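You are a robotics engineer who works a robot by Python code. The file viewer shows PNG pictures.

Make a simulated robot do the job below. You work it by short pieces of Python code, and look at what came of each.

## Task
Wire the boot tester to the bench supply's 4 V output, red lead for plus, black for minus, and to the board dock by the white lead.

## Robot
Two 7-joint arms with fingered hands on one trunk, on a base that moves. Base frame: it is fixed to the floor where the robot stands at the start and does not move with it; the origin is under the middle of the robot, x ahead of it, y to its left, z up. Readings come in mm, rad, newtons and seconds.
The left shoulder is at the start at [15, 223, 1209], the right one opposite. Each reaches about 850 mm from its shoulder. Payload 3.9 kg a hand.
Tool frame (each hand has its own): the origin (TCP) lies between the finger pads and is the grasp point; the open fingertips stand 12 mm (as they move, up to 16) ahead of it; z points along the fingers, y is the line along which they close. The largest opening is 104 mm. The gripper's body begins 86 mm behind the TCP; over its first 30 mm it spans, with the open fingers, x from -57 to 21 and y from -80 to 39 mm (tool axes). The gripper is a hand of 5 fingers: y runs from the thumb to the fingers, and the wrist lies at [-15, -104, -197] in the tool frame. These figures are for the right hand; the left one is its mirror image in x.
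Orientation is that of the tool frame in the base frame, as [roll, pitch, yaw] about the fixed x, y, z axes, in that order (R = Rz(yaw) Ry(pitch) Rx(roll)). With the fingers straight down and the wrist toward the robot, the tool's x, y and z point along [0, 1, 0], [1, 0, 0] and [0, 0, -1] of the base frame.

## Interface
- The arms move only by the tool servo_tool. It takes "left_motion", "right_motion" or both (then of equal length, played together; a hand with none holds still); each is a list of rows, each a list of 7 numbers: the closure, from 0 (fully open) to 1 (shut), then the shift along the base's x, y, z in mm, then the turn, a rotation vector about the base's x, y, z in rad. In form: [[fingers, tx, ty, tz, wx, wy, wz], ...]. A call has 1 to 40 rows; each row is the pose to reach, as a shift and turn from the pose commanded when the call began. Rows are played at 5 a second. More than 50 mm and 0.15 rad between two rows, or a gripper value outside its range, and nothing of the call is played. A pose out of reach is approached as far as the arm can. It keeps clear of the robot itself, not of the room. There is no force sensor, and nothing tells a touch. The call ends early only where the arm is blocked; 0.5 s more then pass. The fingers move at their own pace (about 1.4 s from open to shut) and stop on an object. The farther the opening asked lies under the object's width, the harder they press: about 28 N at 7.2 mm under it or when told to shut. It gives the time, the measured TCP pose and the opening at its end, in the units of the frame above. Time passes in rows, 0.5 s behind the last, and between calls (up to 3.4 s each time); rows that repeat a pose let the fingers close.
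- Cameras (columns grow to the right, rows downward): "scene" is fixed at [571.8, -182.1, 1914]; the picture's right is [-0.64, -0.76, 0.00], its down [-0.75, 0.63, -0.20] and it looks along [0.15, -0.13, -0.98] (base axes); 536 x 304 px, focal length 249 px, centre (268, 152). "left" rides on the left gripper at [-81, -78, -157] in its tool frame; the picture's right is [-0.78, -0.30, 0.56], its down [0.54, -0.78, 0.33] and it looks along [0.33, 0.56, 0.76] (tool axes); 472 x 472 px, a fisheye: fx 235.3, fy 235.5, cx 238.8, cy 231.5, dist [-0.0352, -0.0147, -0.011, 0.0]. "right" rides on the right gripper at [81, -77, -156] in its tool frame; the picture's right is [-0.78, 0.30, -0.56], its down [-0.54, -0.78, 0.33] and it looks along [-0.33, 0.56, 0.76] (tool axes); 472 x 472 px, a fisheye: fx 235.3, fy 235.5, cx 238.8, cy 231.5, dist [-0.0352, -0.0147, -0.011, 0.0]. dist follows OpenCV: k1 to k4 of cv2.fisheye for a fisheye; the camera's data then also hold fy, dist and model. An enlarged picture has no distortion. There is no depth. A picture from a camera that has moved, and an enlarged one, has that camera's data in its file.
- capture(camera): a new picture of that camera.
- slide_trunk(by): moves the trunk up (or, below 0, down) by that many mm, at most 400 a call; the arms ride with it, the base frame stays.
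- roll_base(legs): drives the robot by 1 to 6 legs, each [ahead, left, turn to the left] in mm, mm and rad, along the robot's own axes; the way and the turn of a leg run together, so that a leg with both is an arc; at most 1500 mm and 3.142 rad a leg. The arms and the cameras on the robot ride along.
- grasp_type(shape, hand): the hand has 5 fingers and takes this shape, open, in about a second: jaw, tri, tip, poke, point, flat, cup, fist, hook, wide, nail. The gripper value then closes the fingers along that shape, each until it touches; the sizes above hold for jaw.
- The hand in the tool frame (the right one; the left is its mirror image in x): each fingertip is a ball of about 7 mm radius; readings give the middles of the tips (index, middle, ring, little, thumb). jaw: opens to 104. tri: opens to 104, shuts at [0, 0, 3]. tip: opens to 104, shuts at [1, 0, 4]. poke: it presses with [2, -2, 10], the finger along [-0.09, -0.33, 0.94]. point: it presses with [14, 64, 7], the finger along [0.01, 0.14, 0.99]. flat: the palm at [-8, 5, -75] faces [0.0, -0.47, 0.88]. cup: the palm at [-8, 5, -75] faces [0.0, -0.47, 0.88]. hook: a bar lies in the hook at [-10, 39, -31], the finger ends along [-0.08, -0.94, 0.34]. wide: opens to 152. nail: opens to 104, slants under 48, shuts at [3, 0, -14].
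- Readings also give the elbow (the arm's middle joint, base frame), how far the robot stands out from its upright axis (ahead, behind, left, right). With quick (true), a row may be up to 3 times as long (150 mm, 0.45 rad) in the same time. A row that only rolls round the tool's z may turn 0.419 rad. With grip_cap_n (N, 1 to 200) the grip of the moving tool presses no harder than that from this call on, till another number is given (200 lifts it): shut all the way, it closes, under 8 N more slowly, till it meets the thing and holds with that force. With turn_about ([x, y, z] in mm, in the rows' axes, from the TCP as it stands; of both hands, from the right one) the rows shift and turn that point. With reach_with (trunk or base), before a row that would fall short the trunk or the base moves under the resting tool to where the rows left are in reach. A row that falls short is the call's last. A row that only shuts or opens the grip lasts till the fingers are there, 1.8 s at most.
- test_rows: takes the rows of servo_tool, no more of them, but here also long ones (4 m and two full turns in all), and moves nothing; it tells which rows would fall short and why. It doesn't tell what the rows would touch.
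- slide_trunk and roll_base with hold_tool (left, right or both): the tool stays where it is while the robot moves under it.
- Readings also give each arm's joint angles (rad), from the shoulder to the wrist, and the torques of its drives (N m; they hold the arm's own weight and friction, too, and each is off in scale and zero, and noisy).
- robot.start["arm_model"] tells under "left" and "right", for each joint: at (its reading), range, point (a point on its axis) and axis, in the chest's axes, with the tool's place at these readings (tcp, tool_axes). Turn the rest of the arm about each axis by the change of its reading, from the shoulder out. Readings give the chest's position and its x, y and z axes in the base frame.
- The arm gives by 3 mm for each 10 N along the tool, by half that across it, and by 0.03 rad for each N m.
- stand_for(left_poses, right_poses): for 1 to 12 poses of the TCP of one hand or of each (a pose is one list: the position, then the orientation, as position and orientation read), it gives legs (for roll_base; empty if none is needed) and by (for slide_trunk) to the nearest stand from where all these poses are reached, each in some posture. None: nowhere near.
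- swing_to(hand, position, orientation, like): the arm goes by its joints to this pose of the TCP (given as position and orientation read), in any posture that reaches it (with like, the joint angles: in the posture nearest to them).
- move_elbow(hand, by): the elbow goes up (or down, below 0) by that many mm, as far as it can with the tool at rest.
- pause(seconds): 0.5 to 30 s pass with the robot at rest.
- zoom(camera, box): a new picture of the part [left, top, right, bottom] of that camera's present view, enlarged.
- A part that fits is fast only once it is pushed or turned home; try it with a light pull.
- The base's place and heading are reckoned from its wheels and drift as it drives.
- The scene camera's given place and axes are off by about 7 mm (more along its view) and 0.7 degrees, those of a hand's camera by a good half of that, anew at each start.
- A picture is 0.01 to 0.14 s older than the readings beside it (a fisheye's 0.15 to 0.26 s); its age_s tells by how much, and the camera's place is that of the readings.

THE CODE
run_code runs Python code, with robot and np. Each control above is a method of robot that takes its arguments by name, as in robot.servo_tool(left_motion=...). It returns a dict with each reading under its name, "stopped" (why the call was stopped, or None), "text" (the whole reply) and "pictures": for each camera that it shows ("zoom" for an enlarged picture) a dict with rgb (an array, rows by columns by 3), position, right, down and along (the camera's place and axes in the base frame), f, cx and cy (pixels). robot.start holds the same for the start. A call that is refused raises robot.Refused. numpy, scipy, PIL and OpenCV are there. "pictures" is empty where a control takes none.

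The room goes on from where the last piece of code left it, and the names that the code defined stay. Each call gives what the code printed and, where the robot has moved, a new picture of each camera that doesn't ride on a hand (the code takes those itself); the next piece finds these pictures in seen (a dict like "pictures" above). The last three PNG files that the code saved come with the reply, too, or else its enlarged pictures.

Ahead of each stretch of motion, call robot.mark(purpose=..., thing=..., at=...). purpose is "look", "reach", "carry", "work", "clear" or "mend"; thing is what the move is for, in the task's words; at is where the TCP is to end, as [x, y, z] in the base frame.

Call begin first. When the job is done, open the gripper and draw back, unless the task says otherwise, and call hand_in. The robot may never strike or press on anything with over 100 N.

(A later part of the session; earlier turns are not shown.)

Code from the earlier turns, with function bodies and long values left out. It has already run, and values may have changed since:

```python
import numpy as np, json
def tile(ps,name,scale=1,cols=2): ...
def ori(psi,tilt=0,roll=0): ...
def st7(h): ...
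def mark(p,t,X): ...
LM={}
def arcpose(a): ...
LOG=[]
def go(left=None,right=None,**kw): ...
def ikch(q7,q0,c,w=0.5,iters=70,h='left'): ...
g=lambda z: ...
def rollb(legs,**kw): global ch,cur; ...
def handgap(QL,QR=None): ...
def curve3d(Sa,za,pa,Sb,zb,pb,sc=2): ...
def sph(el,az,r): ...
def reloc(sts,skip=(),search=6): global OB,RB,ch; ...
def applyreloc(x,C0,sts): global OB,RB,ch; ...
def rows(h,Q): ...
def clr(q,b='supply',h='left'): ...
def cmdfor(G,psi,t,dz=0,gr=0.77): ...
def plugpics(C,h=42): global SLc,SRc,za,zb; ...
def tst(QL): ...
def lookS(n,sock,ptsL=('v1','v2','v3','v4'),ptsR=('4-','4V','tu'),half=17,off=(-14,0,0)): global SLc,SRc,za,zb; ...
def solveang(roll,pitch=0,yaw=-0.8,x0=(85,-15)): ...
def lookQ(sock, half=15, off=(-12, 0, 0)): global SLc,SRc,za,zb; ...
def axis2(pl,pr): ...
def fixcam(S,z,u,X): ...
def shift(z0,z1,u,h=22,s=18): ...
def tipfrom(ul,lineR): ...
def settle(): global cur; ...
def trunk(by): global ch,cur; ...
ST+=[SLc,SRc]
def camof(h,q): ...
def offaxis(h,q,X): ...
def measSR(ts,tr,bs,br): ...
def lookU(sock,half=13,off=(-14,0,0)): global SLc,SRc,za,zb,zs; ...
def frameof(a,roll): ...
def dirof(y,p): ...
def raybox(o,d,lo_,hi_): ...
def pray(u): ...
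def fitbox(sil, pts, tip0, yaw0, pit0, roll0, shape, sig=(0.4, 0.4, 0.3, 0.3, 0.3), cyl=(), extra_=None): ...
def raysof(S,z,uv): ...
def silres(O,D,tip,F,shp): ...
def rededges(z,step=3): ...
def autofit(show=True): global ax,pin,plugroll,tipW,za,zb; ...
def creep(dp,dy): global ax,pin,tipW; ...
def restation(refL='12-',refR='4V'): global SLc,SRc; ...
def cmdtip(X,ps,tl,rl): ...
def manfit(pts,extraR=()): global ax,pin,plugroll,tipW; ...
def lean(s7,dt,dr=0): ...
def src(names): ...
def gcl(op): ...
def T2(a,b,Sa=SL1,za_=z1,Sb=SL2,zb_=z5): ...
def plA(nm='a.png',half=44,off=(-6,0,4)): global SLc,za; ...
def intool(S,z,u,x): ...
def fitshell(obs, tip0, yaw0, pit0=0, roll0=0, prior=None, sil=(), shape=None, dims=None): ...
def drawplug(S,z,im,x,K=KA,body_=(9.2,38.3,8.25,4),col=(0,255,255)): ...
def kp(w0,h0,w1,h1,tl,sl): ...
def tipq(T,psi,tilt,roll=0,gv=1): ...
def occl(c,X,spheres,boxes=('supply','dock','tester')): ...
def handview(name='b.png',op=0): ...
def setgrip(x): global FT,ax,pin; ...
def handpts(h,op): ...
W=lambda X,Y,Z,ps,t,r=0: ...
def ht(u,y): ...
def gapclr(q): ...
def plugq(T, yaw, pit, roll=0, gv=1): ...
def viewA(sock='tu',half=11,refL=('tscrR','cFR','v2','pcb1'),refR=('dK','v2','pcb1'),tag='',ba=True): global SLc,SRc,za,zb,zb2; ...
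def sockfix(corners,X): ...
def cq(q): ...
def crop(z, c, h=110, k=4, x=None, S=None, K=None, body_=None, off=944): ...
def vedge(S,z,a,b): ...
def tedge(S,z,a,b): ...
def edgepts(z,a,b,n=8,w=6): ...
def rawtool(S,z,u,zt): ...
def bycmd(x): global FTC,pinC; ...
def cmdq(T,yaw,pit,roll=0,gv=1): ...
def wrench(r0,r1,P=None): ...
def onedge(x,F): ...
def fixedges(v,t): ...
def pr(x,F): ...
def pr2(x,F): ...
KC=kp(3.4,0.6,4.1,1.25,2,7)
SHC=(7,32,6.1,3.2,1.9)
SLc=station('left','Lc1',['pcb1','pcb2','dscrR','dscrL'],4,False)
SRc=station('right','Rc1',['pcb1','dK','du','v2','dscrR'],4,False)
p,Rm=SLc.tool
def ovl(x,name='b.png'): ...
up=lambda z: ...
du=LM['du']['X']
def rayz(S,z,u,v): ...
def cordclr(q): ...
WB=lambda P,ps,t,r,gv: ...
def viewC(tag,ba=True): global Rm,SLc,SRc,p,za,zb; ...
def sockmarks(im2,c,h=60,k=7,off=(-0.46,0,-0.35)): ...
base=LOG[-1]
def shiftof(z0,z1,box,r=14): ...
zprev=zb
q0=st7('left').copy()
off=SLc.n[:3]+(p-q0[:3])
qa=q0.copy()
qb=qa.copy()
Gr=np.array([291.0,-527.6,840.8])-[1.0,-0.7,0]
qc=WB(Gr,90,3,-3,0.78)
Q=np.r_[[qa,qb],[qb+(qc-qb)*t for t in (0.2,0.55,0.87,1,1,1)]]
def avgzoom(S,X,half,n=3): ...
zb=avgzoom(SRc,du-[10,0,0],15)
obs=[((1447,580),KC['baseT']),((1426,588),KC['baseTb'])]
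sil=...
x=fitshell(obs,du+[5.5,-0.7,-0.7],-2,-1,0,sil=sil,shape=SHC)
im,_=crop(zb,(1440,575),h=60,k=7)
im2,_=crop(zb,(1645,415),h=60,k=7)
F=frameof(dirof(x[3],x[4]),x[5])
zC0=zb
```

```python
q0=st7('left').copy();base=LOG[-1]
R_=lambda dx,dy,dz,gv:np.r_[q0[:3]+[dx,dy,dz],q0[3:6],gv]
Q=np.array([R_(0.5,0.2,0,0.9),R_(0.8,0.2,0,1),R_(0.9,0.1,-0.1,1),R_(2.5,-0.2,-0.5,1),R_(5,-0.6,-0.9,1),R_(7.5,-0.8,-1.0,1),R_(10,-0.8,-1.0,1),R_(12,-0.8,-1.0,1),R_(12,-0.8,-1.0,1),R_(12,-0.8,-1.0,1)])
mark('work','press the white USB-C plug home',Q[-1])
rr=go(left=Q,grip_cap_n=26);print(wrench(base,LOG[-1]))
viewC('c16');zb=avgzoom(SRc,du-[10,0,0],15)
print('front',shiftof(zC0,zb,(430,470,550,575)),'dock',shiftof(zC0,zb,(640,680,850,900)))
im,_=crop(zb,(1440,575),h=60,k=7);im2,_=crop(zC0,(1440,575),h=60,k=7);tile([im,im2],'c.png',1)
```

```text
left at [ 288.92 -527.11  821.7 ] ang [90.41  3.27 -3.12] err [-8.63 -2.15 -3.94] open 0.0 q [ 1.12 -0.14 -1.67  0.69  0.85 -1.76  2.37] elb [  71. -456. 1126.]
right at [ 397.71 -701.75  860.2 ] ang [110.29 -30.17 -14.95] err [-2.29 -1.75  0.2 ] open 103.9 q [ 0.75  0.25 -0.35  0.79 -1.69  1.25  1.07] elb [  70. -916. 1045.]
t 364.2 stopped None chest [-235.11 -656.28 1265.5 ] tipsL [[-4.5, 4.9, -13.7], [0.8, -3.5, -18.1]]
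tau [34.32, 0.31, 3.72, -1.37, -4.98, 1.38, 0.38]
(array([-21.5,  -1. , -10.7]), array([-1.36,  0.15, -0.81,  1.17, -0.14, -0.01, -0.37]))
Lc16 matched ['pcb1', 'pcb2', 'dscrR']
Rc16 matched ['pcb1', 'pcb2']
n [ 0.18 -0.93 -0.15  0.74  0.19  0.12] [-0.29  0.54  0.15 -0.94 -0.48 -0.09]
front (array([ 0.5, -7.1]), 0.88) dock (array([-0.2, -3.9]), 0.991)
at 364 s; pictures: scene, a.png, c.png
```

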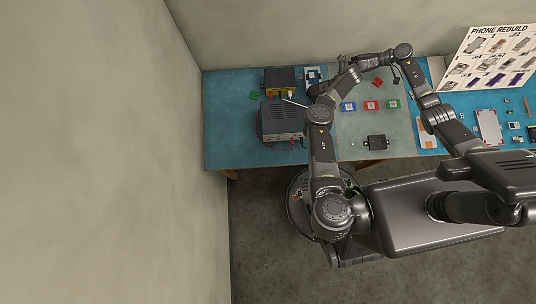

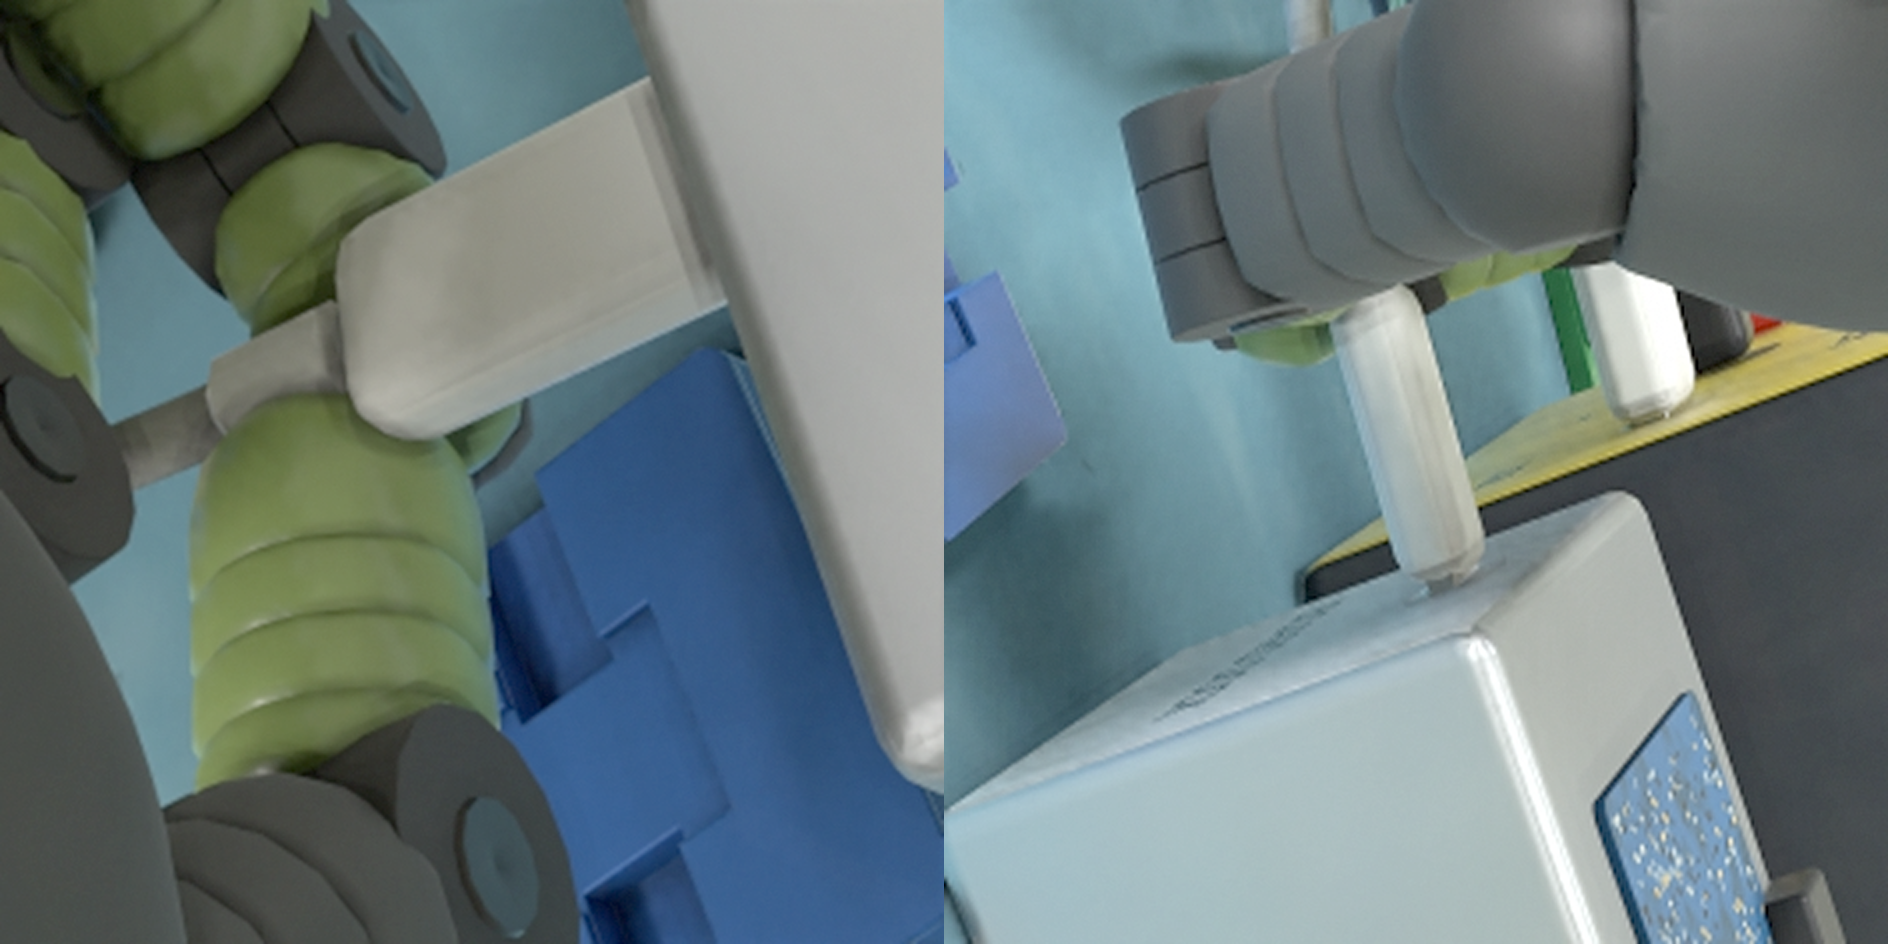

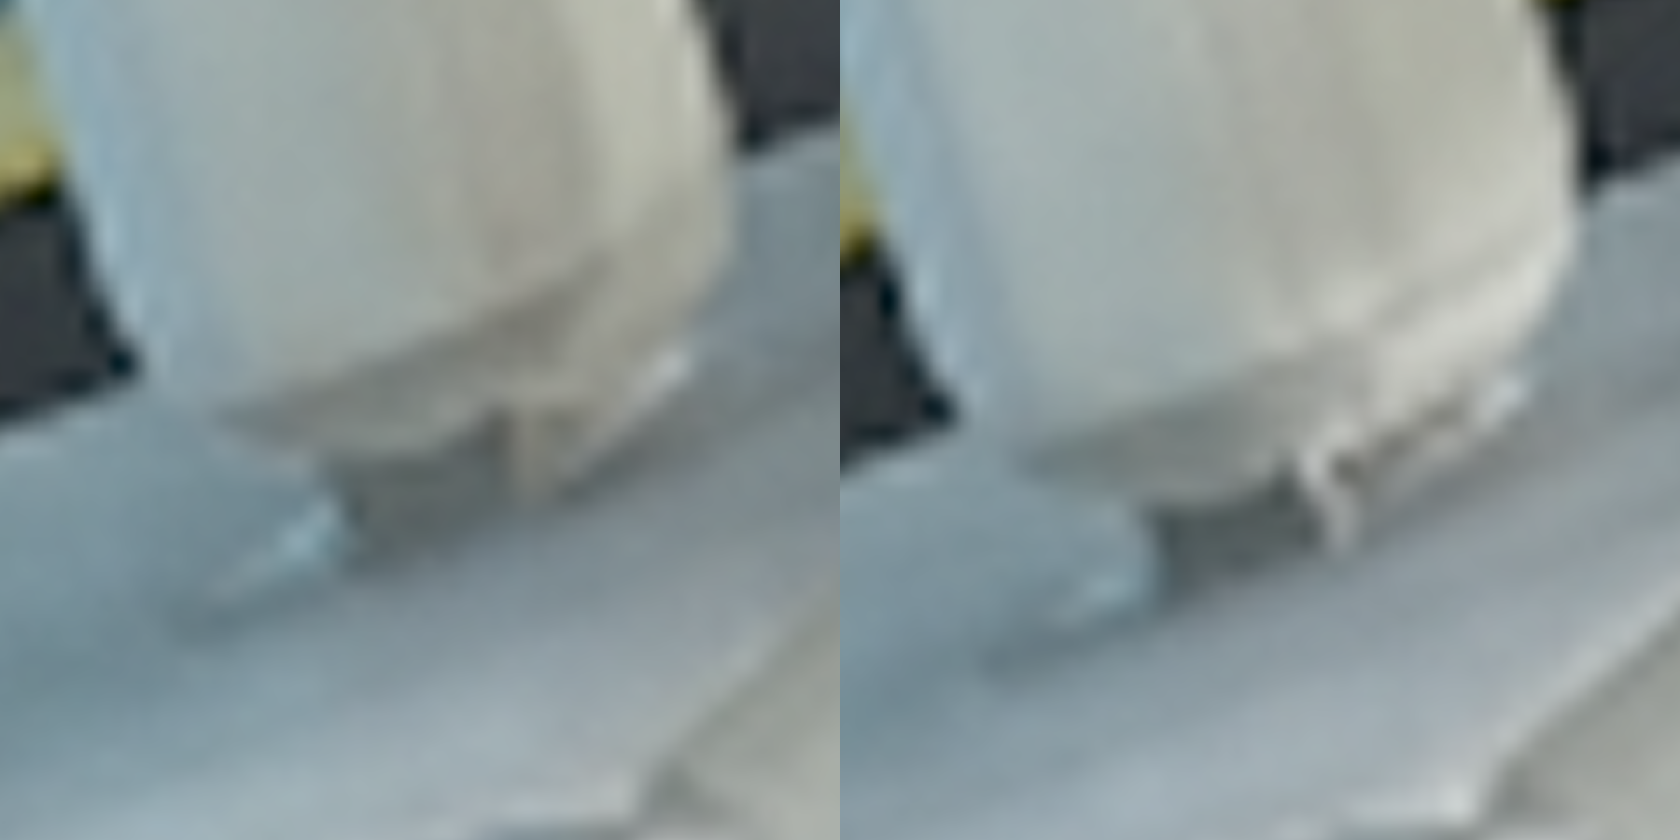

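```python
q1=st7('left').copy();print(q1)
A_=lambda X,Y,Z,gv:np.r_[X,Y,Z,q1[3:6],gv]
Gb=np.array([304.0,-527.3,842.0])-[1.3,-0.9,0.9]
qg=WB(Gb,90,2,-3,0.78);print(qg)
Q=np.array([A_(293.5,-525.3,824.2,1),A_(289,-525.3,823.0,1),A_(286.5,-525,822.6,1),A_(286,-524.8,822.8,0.88),A_(286.3,-524.6,823.6,0.78),A_(288.5,-524.4,825.5,0.78),A_(293,-524.2,826.6,0.78)*0.7+0.3*np.r_[293,-524.2,826.6,qg[3:]],np.r_[297,qg[1:]],qg,qg,qg])
print(clr(qg,'dock'),cordclr(qg),clr(Q[2],'blue'))
mark('mend','white USB-C plug',Q[-1])
rr=go(left=Q,grip_cap_n=26);print(wrench(base,LOG[-1]))
viewC('c17');zb=avgzoom(SRc,du-[10,0,0],15)
print('front',shiftof(zC0,zb,(450,540,550,590)),'dock',shiftof(zC0,zb,(640,680,850,900)))
im,_=crop(zb,(1440,575),h=60,k=7);im2,_=crop(zC0,(1440,575),h=60,k=7);tile([im,im2],'c.png',1)
```

```text
[ 297.55 -524.96  825.64   90.      3.     -3.      1.  ]
[ 298.5  -523.65  826.86   90.      2.     -3.      0.78]
 13 iPIP      8 lmid  20 tIP   
left at [ 299.26 -523.93  825.8 ] ang [90.02  2.07 -3.01] err [ 0.76 -0.28 -1.06] open 22.6 q [ 1.13 -0.12 -1.66  0.71  0.83 -1.76  2.38] elb [  75. -450. 1129.]
right at [ 399.09 -701.1   858.  ] ang [110.32 -30.05 -14.97] err [-0.91 -1.1  -2.  ] open 103.9 q [ 0.75  0.25 -0.35  0.81 -1.7   1.25  1.07] elb [  71. -920. 1045.]
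t 367.3 stopped None chest [-232.28 -656.06 1266.7 ] tipsL [[-2.3, 18.9, -14.8], [-1.3, -18.8, -15.6]]
tau [21.79, -0.73, 2.68, -0.17, -0.55, -0.81, -0.02]
(array([ 0.1,  0.1, -1.3]), array([ 0.14,  0.59, -0.65,  0.58, -0.01,  0.  ,  0.02]))
Lc17 matched ['pcb1', 'pcb2', 'dscrR']
Rc17 matched ['pcb1', 'pcb2']
n [-0.12 -0.77  0.19  0.52 -0.18 -0.49] [-0.15  0.31  0.09 -0.54 -0.25 -0.04]
front (array([ 0.3, -4.8]), 0.686) dock (array([-0.3, -1.6]), 0.995)
at 367 s; pictures: scene, a.png, c.png
```

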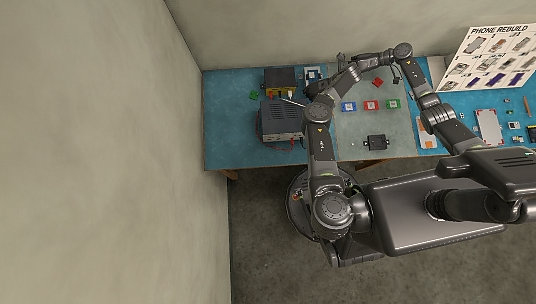

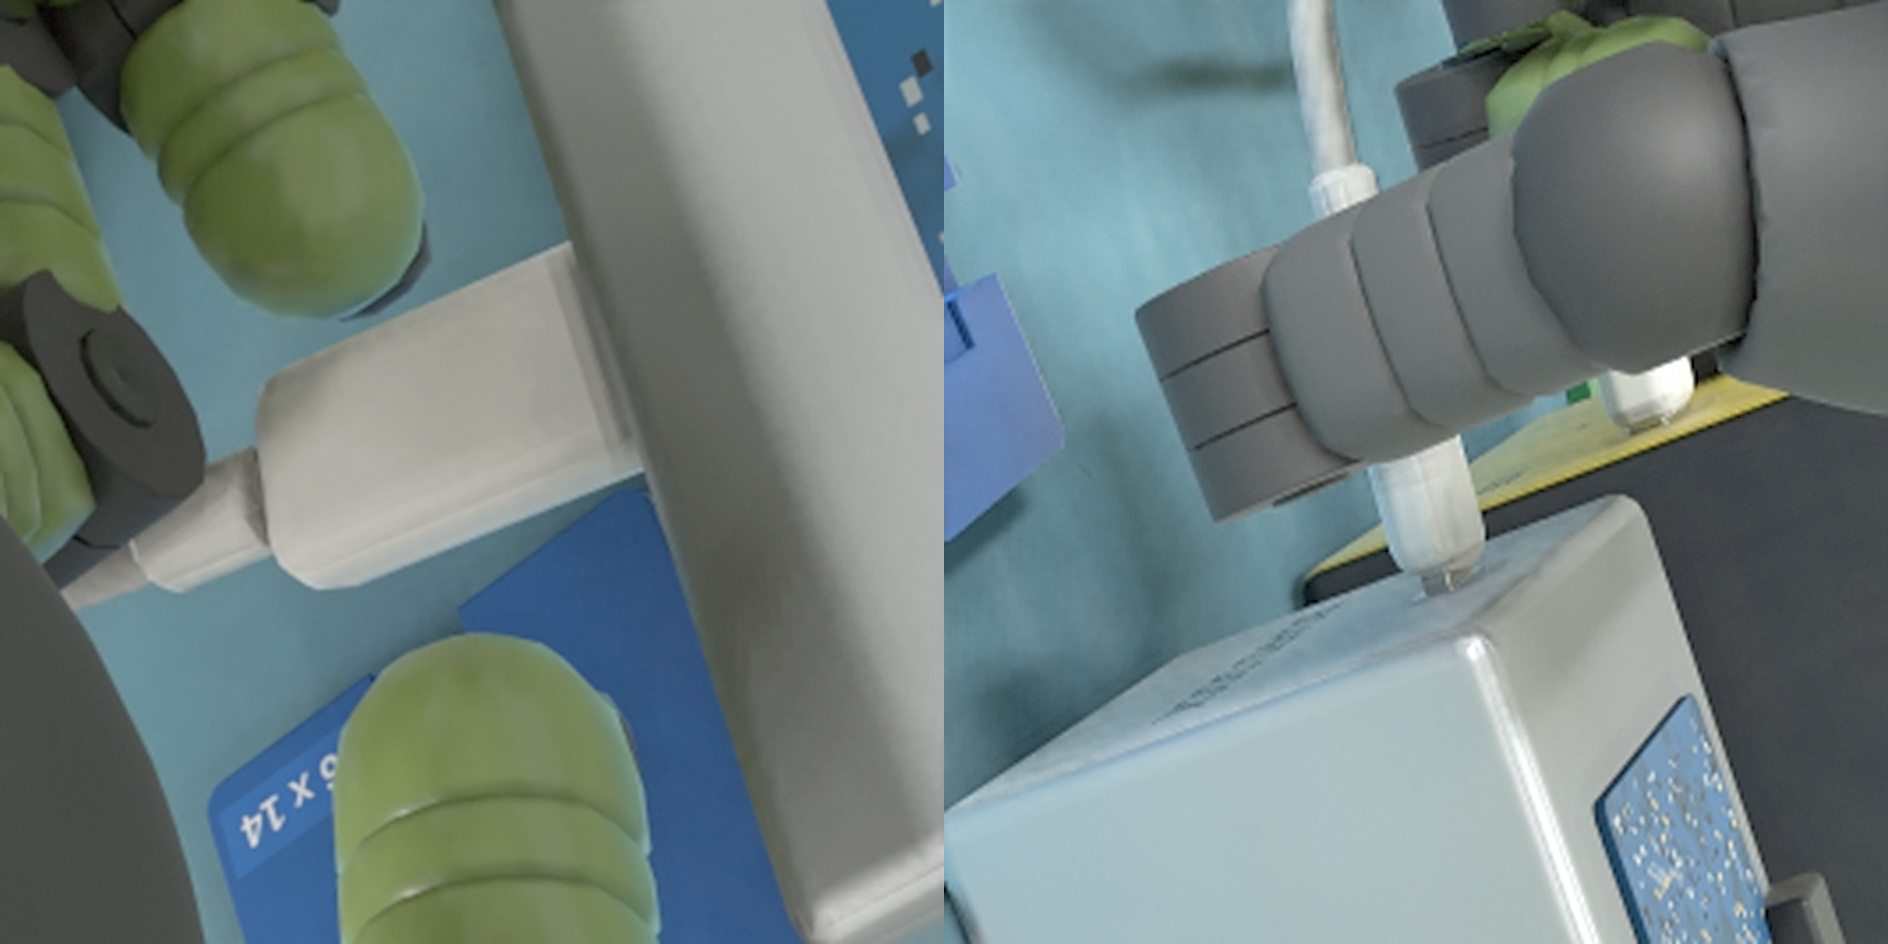

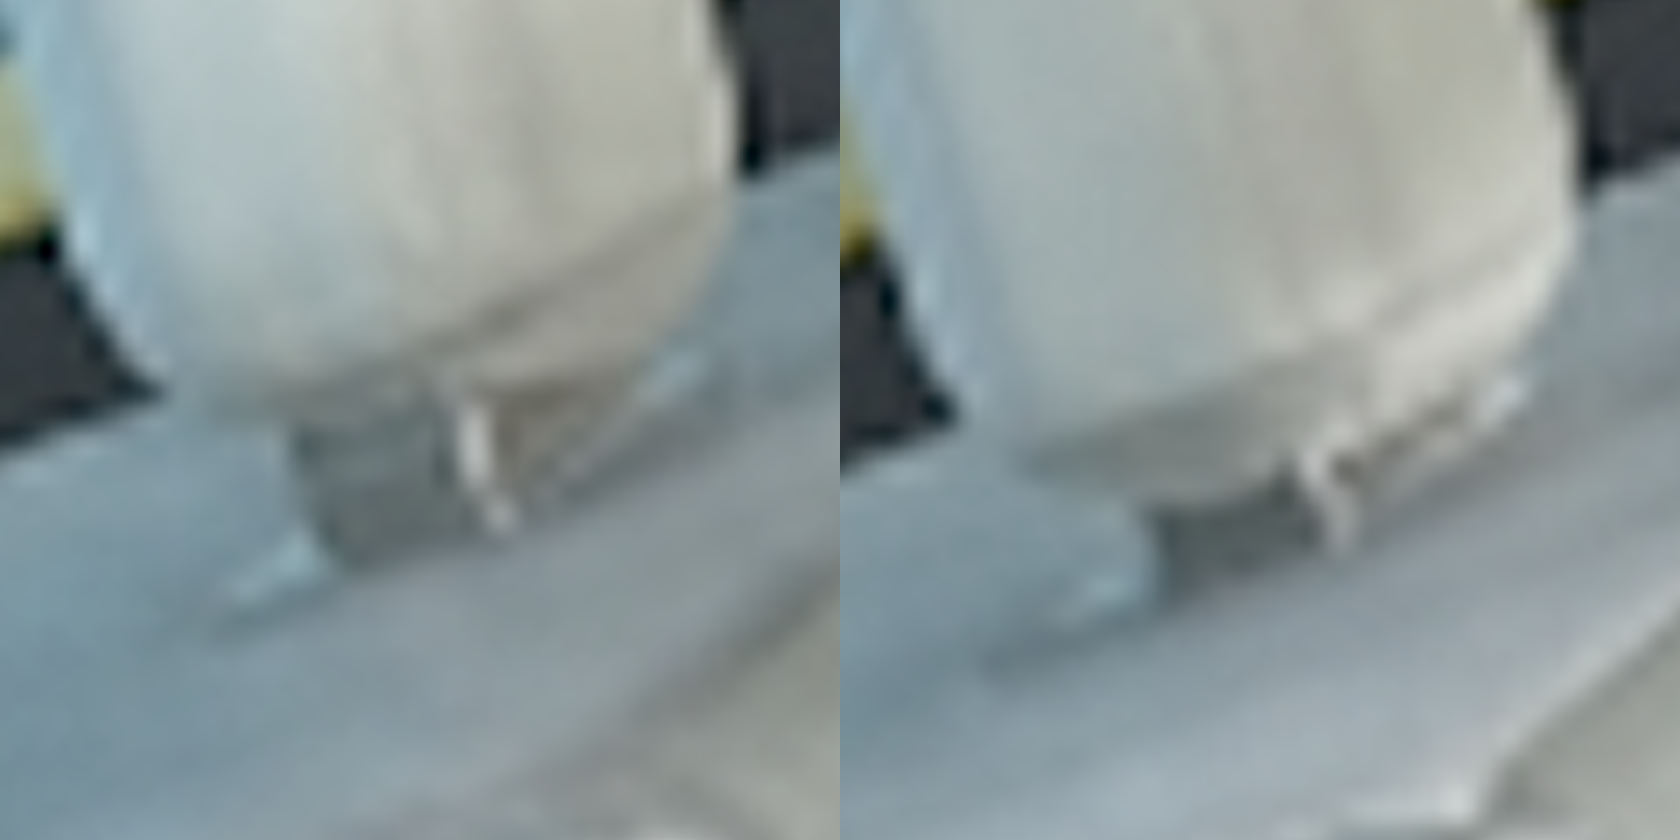

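```python
obs=[((1444,570),KC['baseT']),((1421,576),KC['baseTb'])]
sil=[(300,366),(430,303),(560,244),(380,578),(500,525),(630,472),(258,430),(268,530),(1371,480),(1390,545),(1463,450),(1482,520)]
x=fitshell(obs,du+[5,-0.7,-0.7],0,-3,0,sil=sil,shape=SHC);print(x[:3]-LM['du']['X']);ovl(x)
F=frameof(dirof(x[3],x[4]),x[5]);print('pinch',x[:3]-24.5*F[0],'balls',p+SLc.n[:3]+Rm@np.array([-3,-1.2,-14.6]))
```

```text
tip [ 329.12 -528.66  840.98] +- [0.12 0.32 0.24] ypr [-8.  -3.3  1.4] +- [0.9 0.9 1.3] cost 1.3
[ 5.6  -0.37 -0.34]
pinch [ 304.9  -525.26  842.38] balls [ 302.67 -526.66  840.39]
at 367 s; pictures: b.png
```

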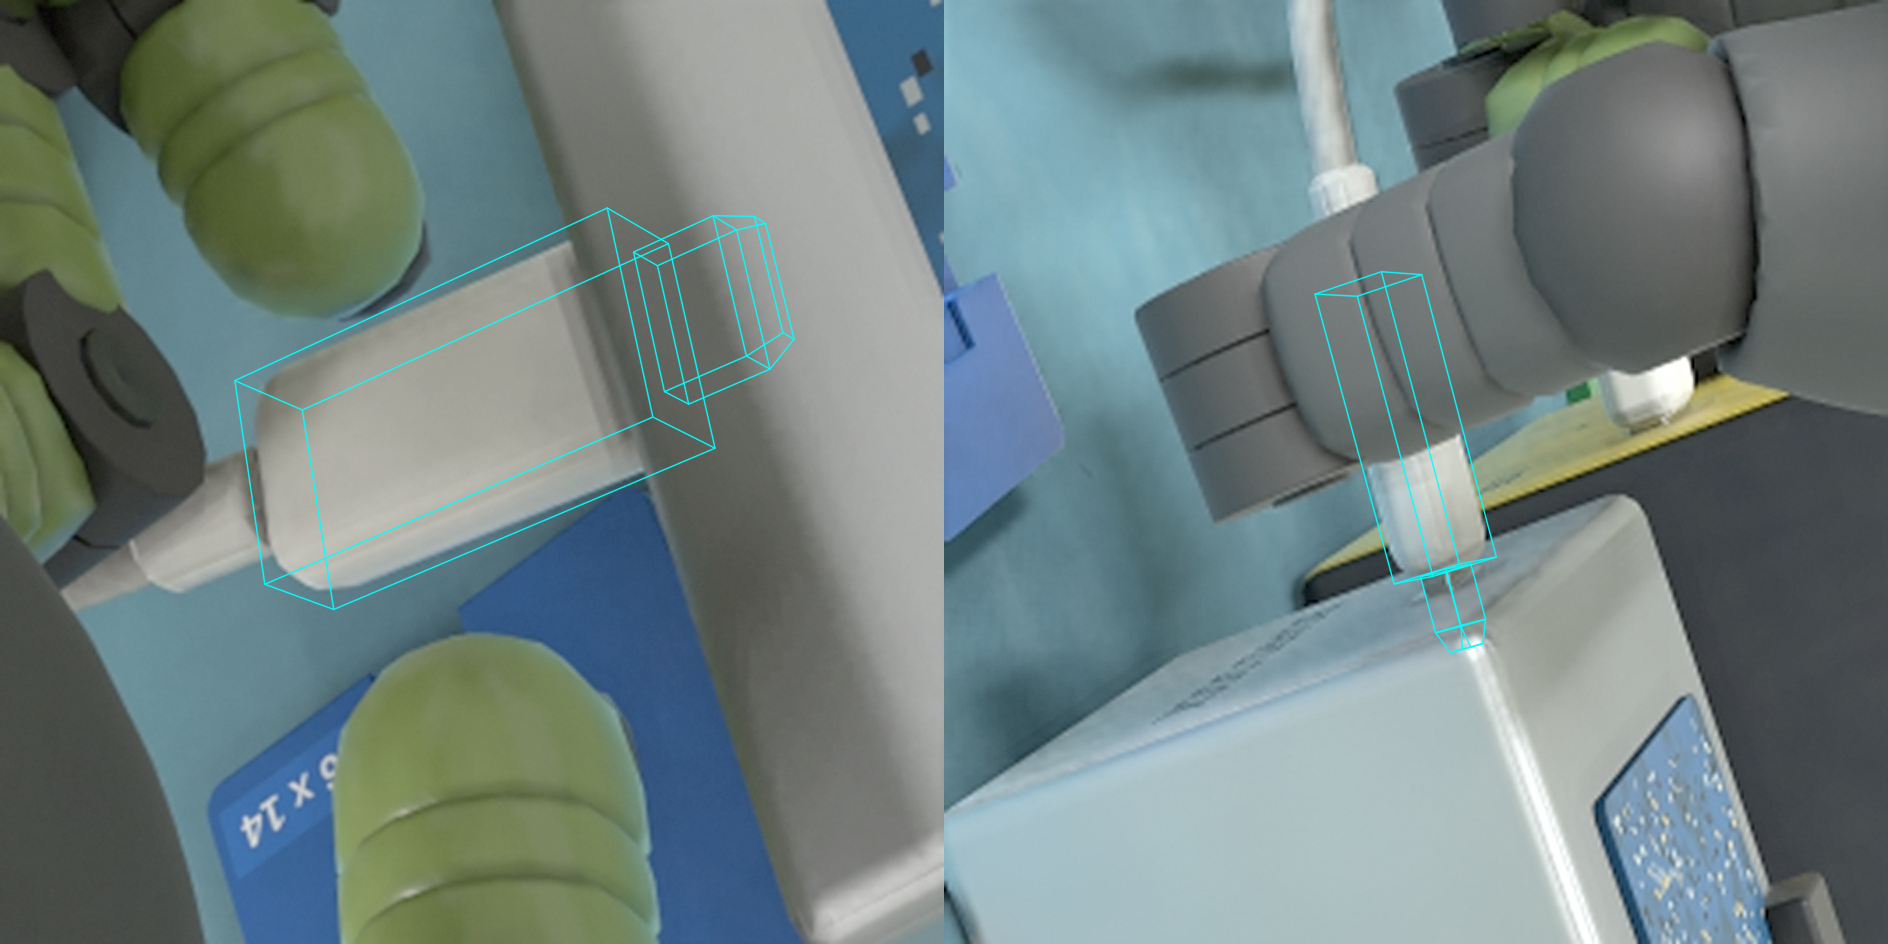

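```python
b0=np.array([-3,-1.2,-14.6]);q1=st7('left').copy();base=LOG[-1]
real=p+SLc.n[:3]+Rm@b0;cmdb=q1[:3]+ori(*q1[3:6])@b0;want=x[:3]-25.3*F[0]+[0,-0.3,-0.3]
Bm=cmdb+(want-real);qc=np.r_[Bm-ori(87,2,-3)@b0,87,2,-3,1];print(want-real,qc)
Rq=ori(*qc[3:6]);pinC=(x[:3]-qc[:3])@Rq;FTC=F@Rq;T=x[:3].copy()
qa=(q1+qc)/2;qa[6]=0.79;qb=qc.copy();qb[6]=0.84
P_=lambda d,yaw,pit,dz=0:cmdq(T+[d,0.2,dz],yaw,pit,0.8)
Q=np.array([qa,qb,qc,qc,P_(0.3,-5.5,-2.2),P_(1.2,-2.8,-0.9),P_(3,-1,0),P_(5,-0.5,0.3,-0.2),P_(7,-0.3,0.5,-0.4),P_(8.7,-0.2,0.6,-0.5),P_(8.7,-0.2,0.6,-0.5),P_(8.7,-0.2,0.6,-0.5)])
print(Q.round(1),clr(Q[-1],'dock'));handgap(Q)
mark('work','press the white USB-C plug home',Q[-1])
rr=go(left=Q,grip_cap_n=28);print(wrench(base,LOG[-1]))
viewC('c18');zb=avgzoom(SRc,du-[10,0,0],15)
im,_=crop(zb,(1440,575),h=60,k=7);im2,_=crop(zC0,(1440,575),h=60,k=7);tile([im,im2],'c.png',1)
```

```text
[1.44 1.21 1.74] [ 300.04 -522.26  828.6    87.      2.     -3.      1.  ]
[[ 299.3 -523.   827.7   88.5    2.    -3.     0.8]
 [ 300.  -522.3  828.6   87.     2.    -3.     0.8]
 [ 300.  -522.3  828.6   87.     2.    -3.     1. ]
 [ 300.  -522.3  828.6   87.     2.    -3.     1. ]
 [ 300.3 -523.5  828.    89.6    1.    -2.3    1. ]
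 [ 301.3 -524.9  827.4   92.3   -0.3   -2.2    1. ]
 [ 303.2 -525.8  826.9   94.2   -1.2   -2.1    1. ]
 [ 305.3 -526.1  826.6   94.7   -1.5   -2.1    1. ]
 [ 307.3 -526.2  826.3   94.9   -1.7   -2.     1. ]
 [ 309.  -526.2  826.1   95.    -1.8   -2.     1. ]
 [ 309.  -526.2  826.1   95.    -1.8   -2.     1. ]
 [ 309.  -526.2  826.1   95.    -1.8   -2.     1. ]]   1 tIP   
handgap (62, 'cam', 'lPIP', 0)
left at [ 304.3  -526.05  825.6 ] ang [95.19 -1.78 -2.27] err [-4.74  0.17 -0.5 ] open 8.4 q [ 1.12 -0.15 -1.62  0.65  0.81 -1.74  2.45] elb [  72. -462. 1124.]
right at [ 398.53 -701.51  858.1 ] ang [110.32 -30.05 -14.97] err [-1.47 -1.51 -1.9 ] open 103.9 q [ 0.75  0.25 -0.35  0.79 -1.69  1.25  1.07] elb [  73. -914. 1046.]
t 370.4 stopped None chest [-233.83 -656.33 1266.  ] tipsL [[-4.3, 9.4, -14.7], [-0.8, -11.4, -16.7]]
tau [27.35, -0.24, 2.93, -0.47, -2.79, 1.02, 0.18]
(array([-13.2,   0. ,  -1.8]), array([-0.96, -0.23, -0.21,  0.42, -0.08, -0.01, -0.19]))
Lc18 matched ['pcb1', 'pcb2', 'dscrR']
Rc18 matched ['pcb1', 'pcb2']
n [ 0.13 -0.34 -0.1   0.3   0.19  0.47] [ 0.43  0.11  0.01 -0.2   0.7   0.2 ]
at 370 s; pictures: scene, a.png, c.png
```

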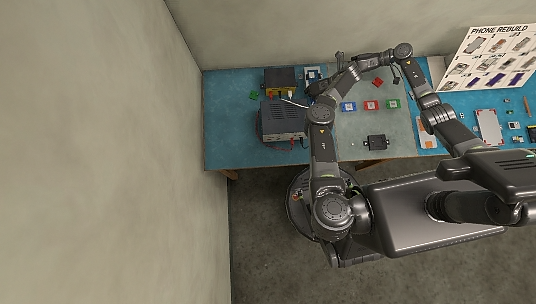

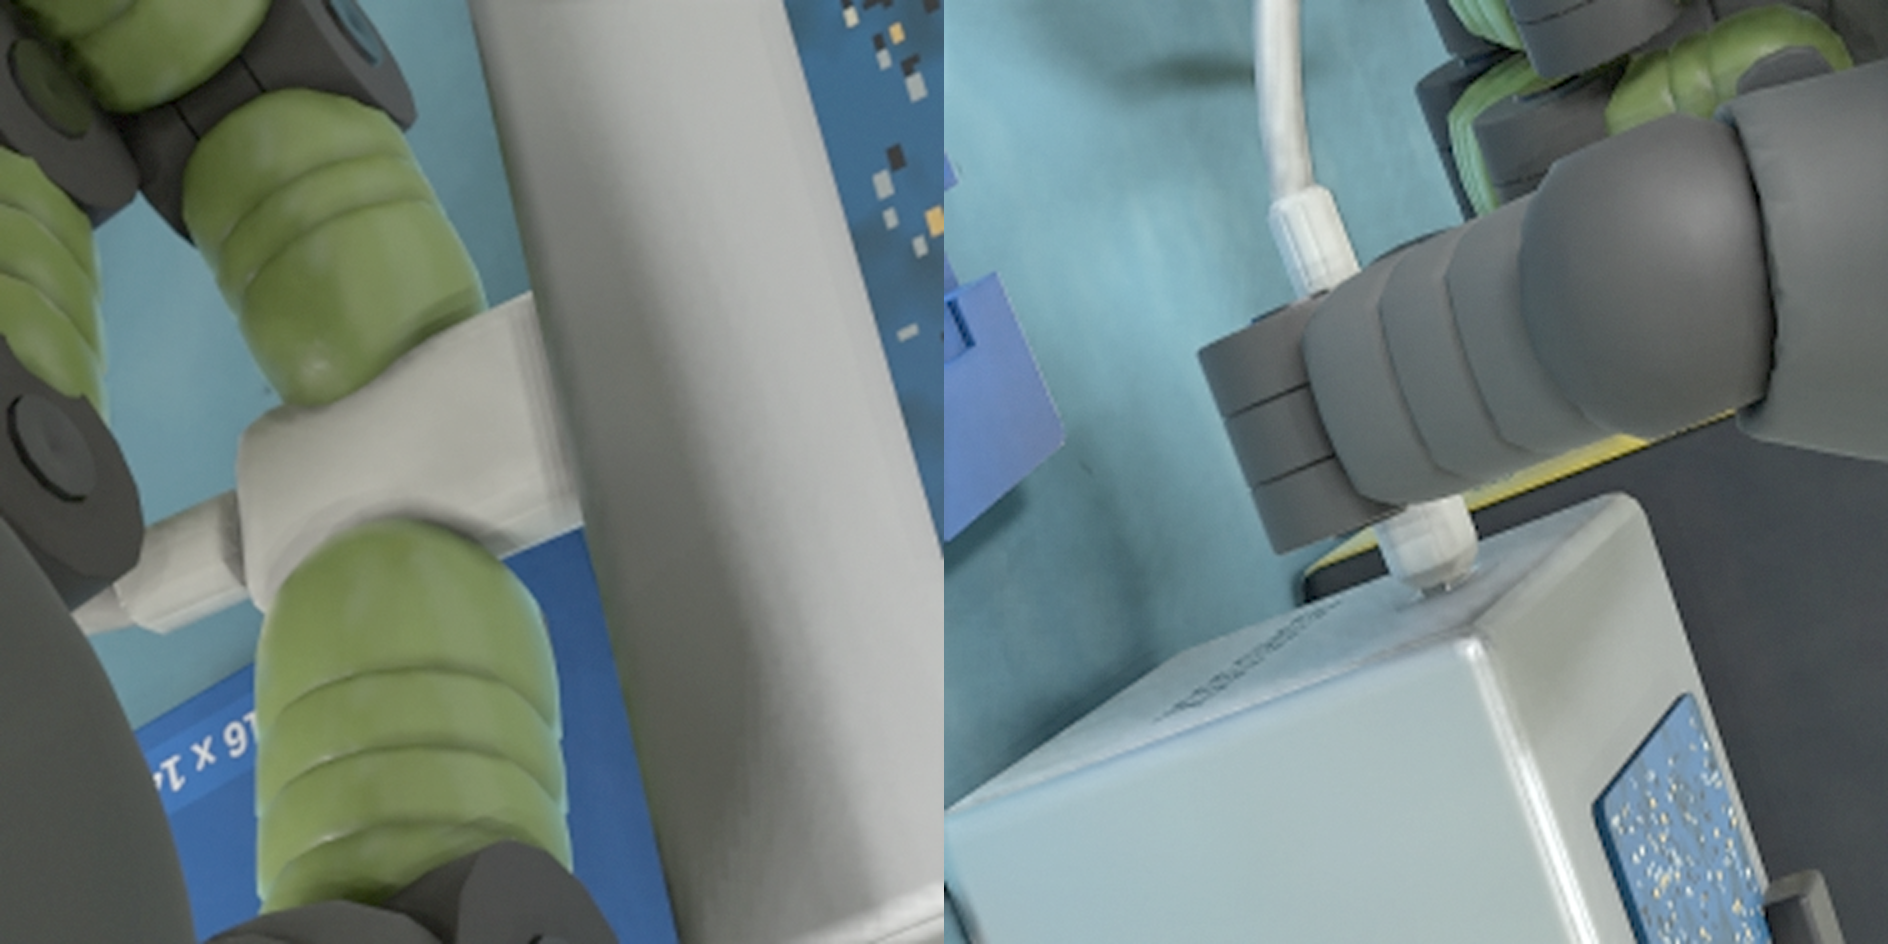

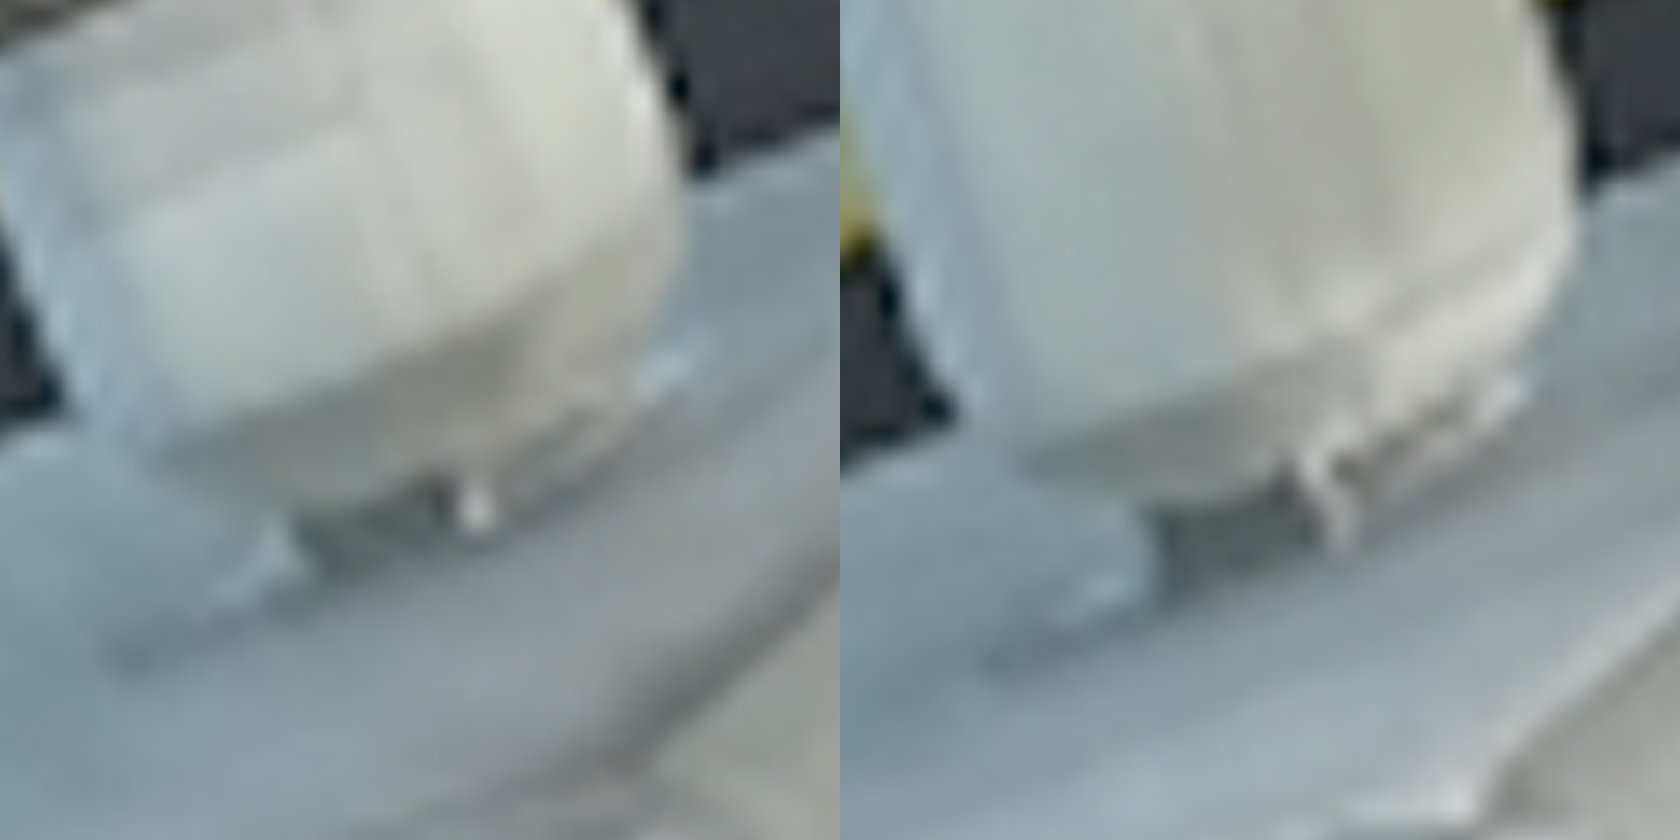

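```python
obs=[((1444,582),KC['baseT']),((1422,589),KC['baseTb'])]
sil=[(280,407),(420,342),(525,295),(505,557),(575,526),(237,470),(248,575),(1377,530),(1388,560),(1466,505),(1476,540)]
x=fitshell(obs,du+[5.5,-0.7,-0.7],-2,0,0,sil=sil,shape=SHC);print(x[:3]-LM['du']['X']);ovl(x);setgrip(x)
print('relief vs c12',[ (s.name) for s in ST[-16:]])
zc12=[s for s in ST if s.name=='Rc12'][0]
print(zc12.__dict__.keys())
```

```text
tip [ 329.88 -528.93  841.33] +- [0.14 0.35 0.22] ypr [-4.4  2.4 -1.2] +- [1.  0.9 1.3] cost 2.6
[ 6.36 -0.62  0.02]
pin [-25.69  -4.56 -15.13] pinch pt [  0.94  -0.12 -14.66] gamma 1.0 yaw off -9.5 roll off 3.7
relief vs c12 ['Lc11', 'Rc11', 'Lc12', 'Rc12', 'Lc13', 'Rc13', 'Lc14', 'Rc14', 'Lc15', 'Rc15', 'Lc16', 'Rc16', 'Lc17', 'Rc17', 'Lc18', 'Rc18']
dict_keys(['cam', 'name', 'base', 't0', 'M0', 'tool', 'tips', 'n', 'tiles', 'obs'])
at 370 s; pictures: b.png
```

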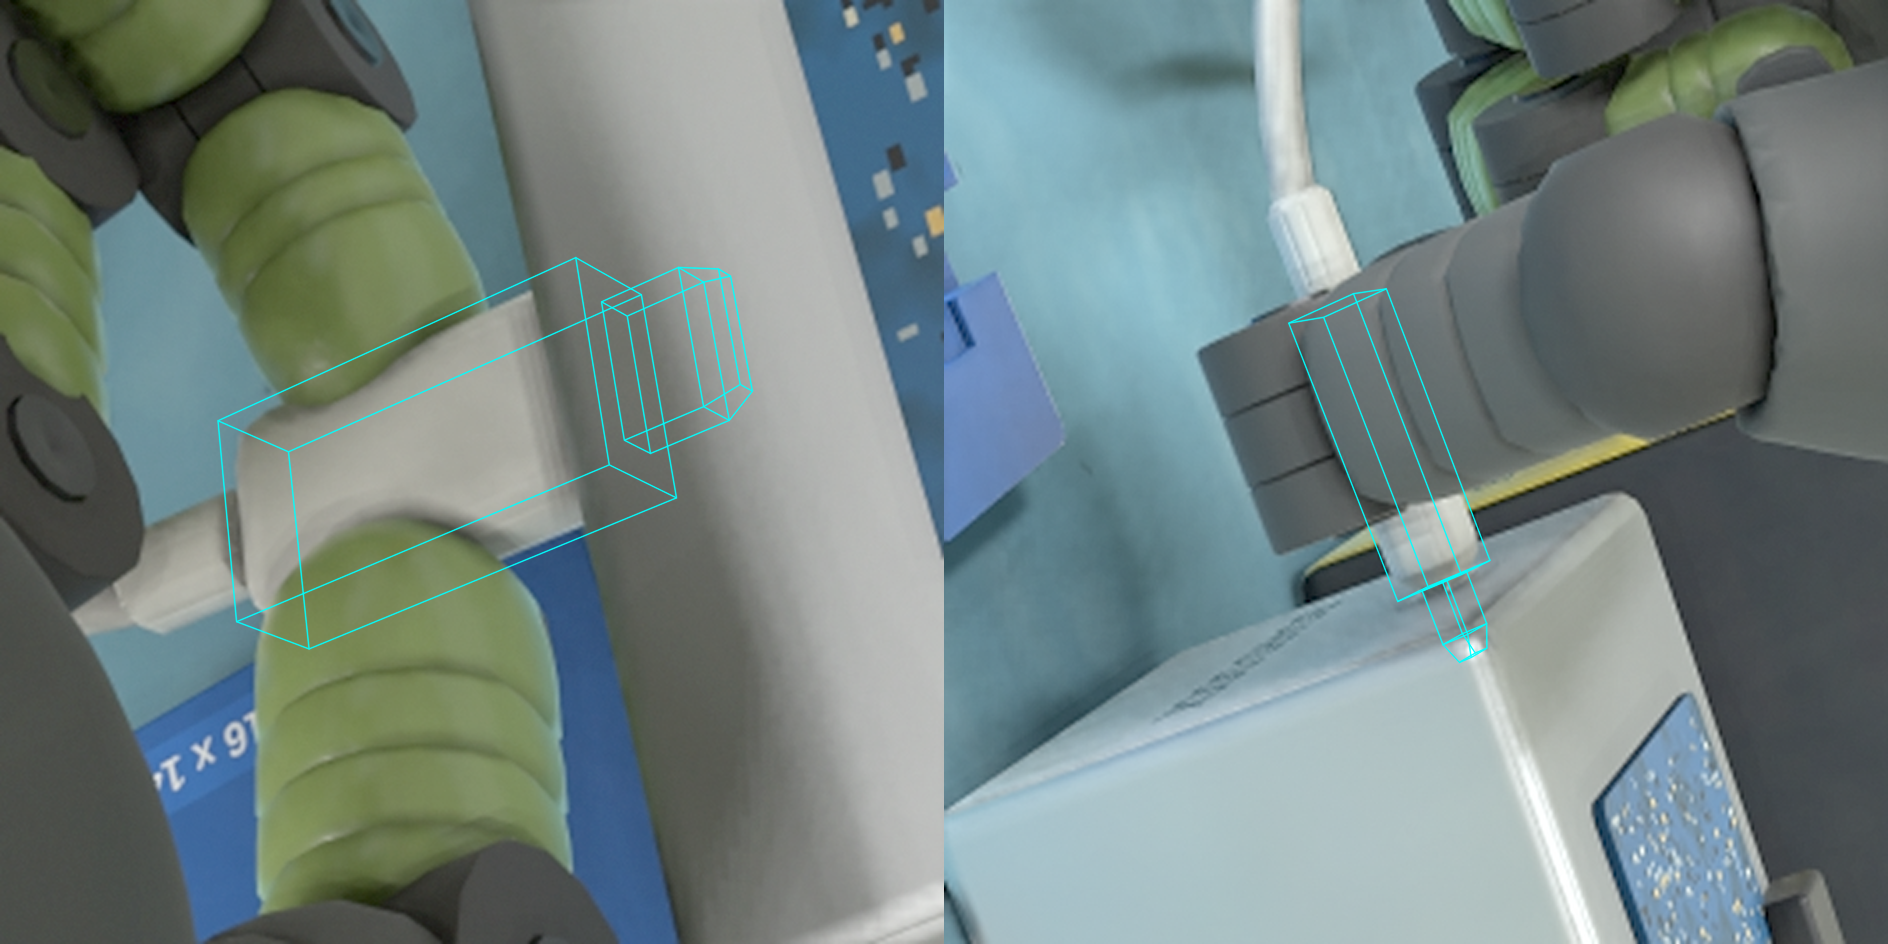

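```python
bycmd(x);T=x[:3].copy();zprev=zb
Q=np.array([cmdq(T+[0.3,0,0],-2.6,1.6,-0.8),cmdq(T+[1.1,0,0],-0.6,0.8,-0.4),cmdq(T+[2,0,0],0.3,0.6,0)]+[cmdq(T+[2.7,0,0],0.5,0.6,0)]*3)
print(Q[-1].round(1));handgap(Q)
mark('work','press the white USB-C plug home',Q[-1])
rr=go(left=Q,grip_cap_n=28);print(wrench(base,LOG[-1]))
viewC('c19');zb=avgzoom(SRc,du-[10,0,0],15)
print('relief',shiftof(zprev,zb,(315,160,400,260)),'dock',shiftof(zprev,zb,(640,680,850,900)))
im,_=crop(zb,(1440,575),h=60,k=7);im2,_=crop(zprev,(1440,575),h=60,k=7);tile([im,im2],'c.png',1)
```

```text
[ 311.1 -527.7  826.8   99.8   -0.3   -3.5    1. ]
handgap (56, 'wrist', 'palm', 5)
left at [ 307.27 -528.21  825.4 ] ang [100.18  -0.34  -3.3 ] err [-3.86 -0.49 -1.38] open 8.3 q [ 1.12 -0.3  -1.61  0.34  0.82 -1.7   2.38] elb [  64. -511. 1131.]
right at [ 398.23 -701.61  858.3 ] ang [110.32 -30.05 -14.97] err [-1.77 -1.61 -1.7 ] open 103.9 q [ 0.75  0.25 -0.35  0.79 -1.69  1.25  1.07] elb [  73. -914. 1046.]
t 371.7 stopped None chest [-234.3  -656.18 1266.  ] tipsL [[-4.3, 9.4, -14.7], [-0.2, -9.9, -16.9]]
tau [28.28, -2.04, 0.59, -0.73, -2.73, 1.76, 0.23]
(array([-15.6,   0.1,  -1. ]), array([-0.66, -2.2 , -1.51, -0.43, -0.05,  0.  , -0.17]))
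Lc19 matched ['pcb1', 'pcb2', 'dscrR']
Rc19 matched ['pcb1', 'pcb2']
n [-0.79 -0.25  0.61  0.29 -0.83  0.14] [ 0.42  0.12  0.02 -0.24  0.68  0.2 ]
relief (array([-3.6,  4.9]), 0.977) dock (array([-1.1, -0.3]), 0.983)
at 372 s; pictures: scene, a.png, c.png
```

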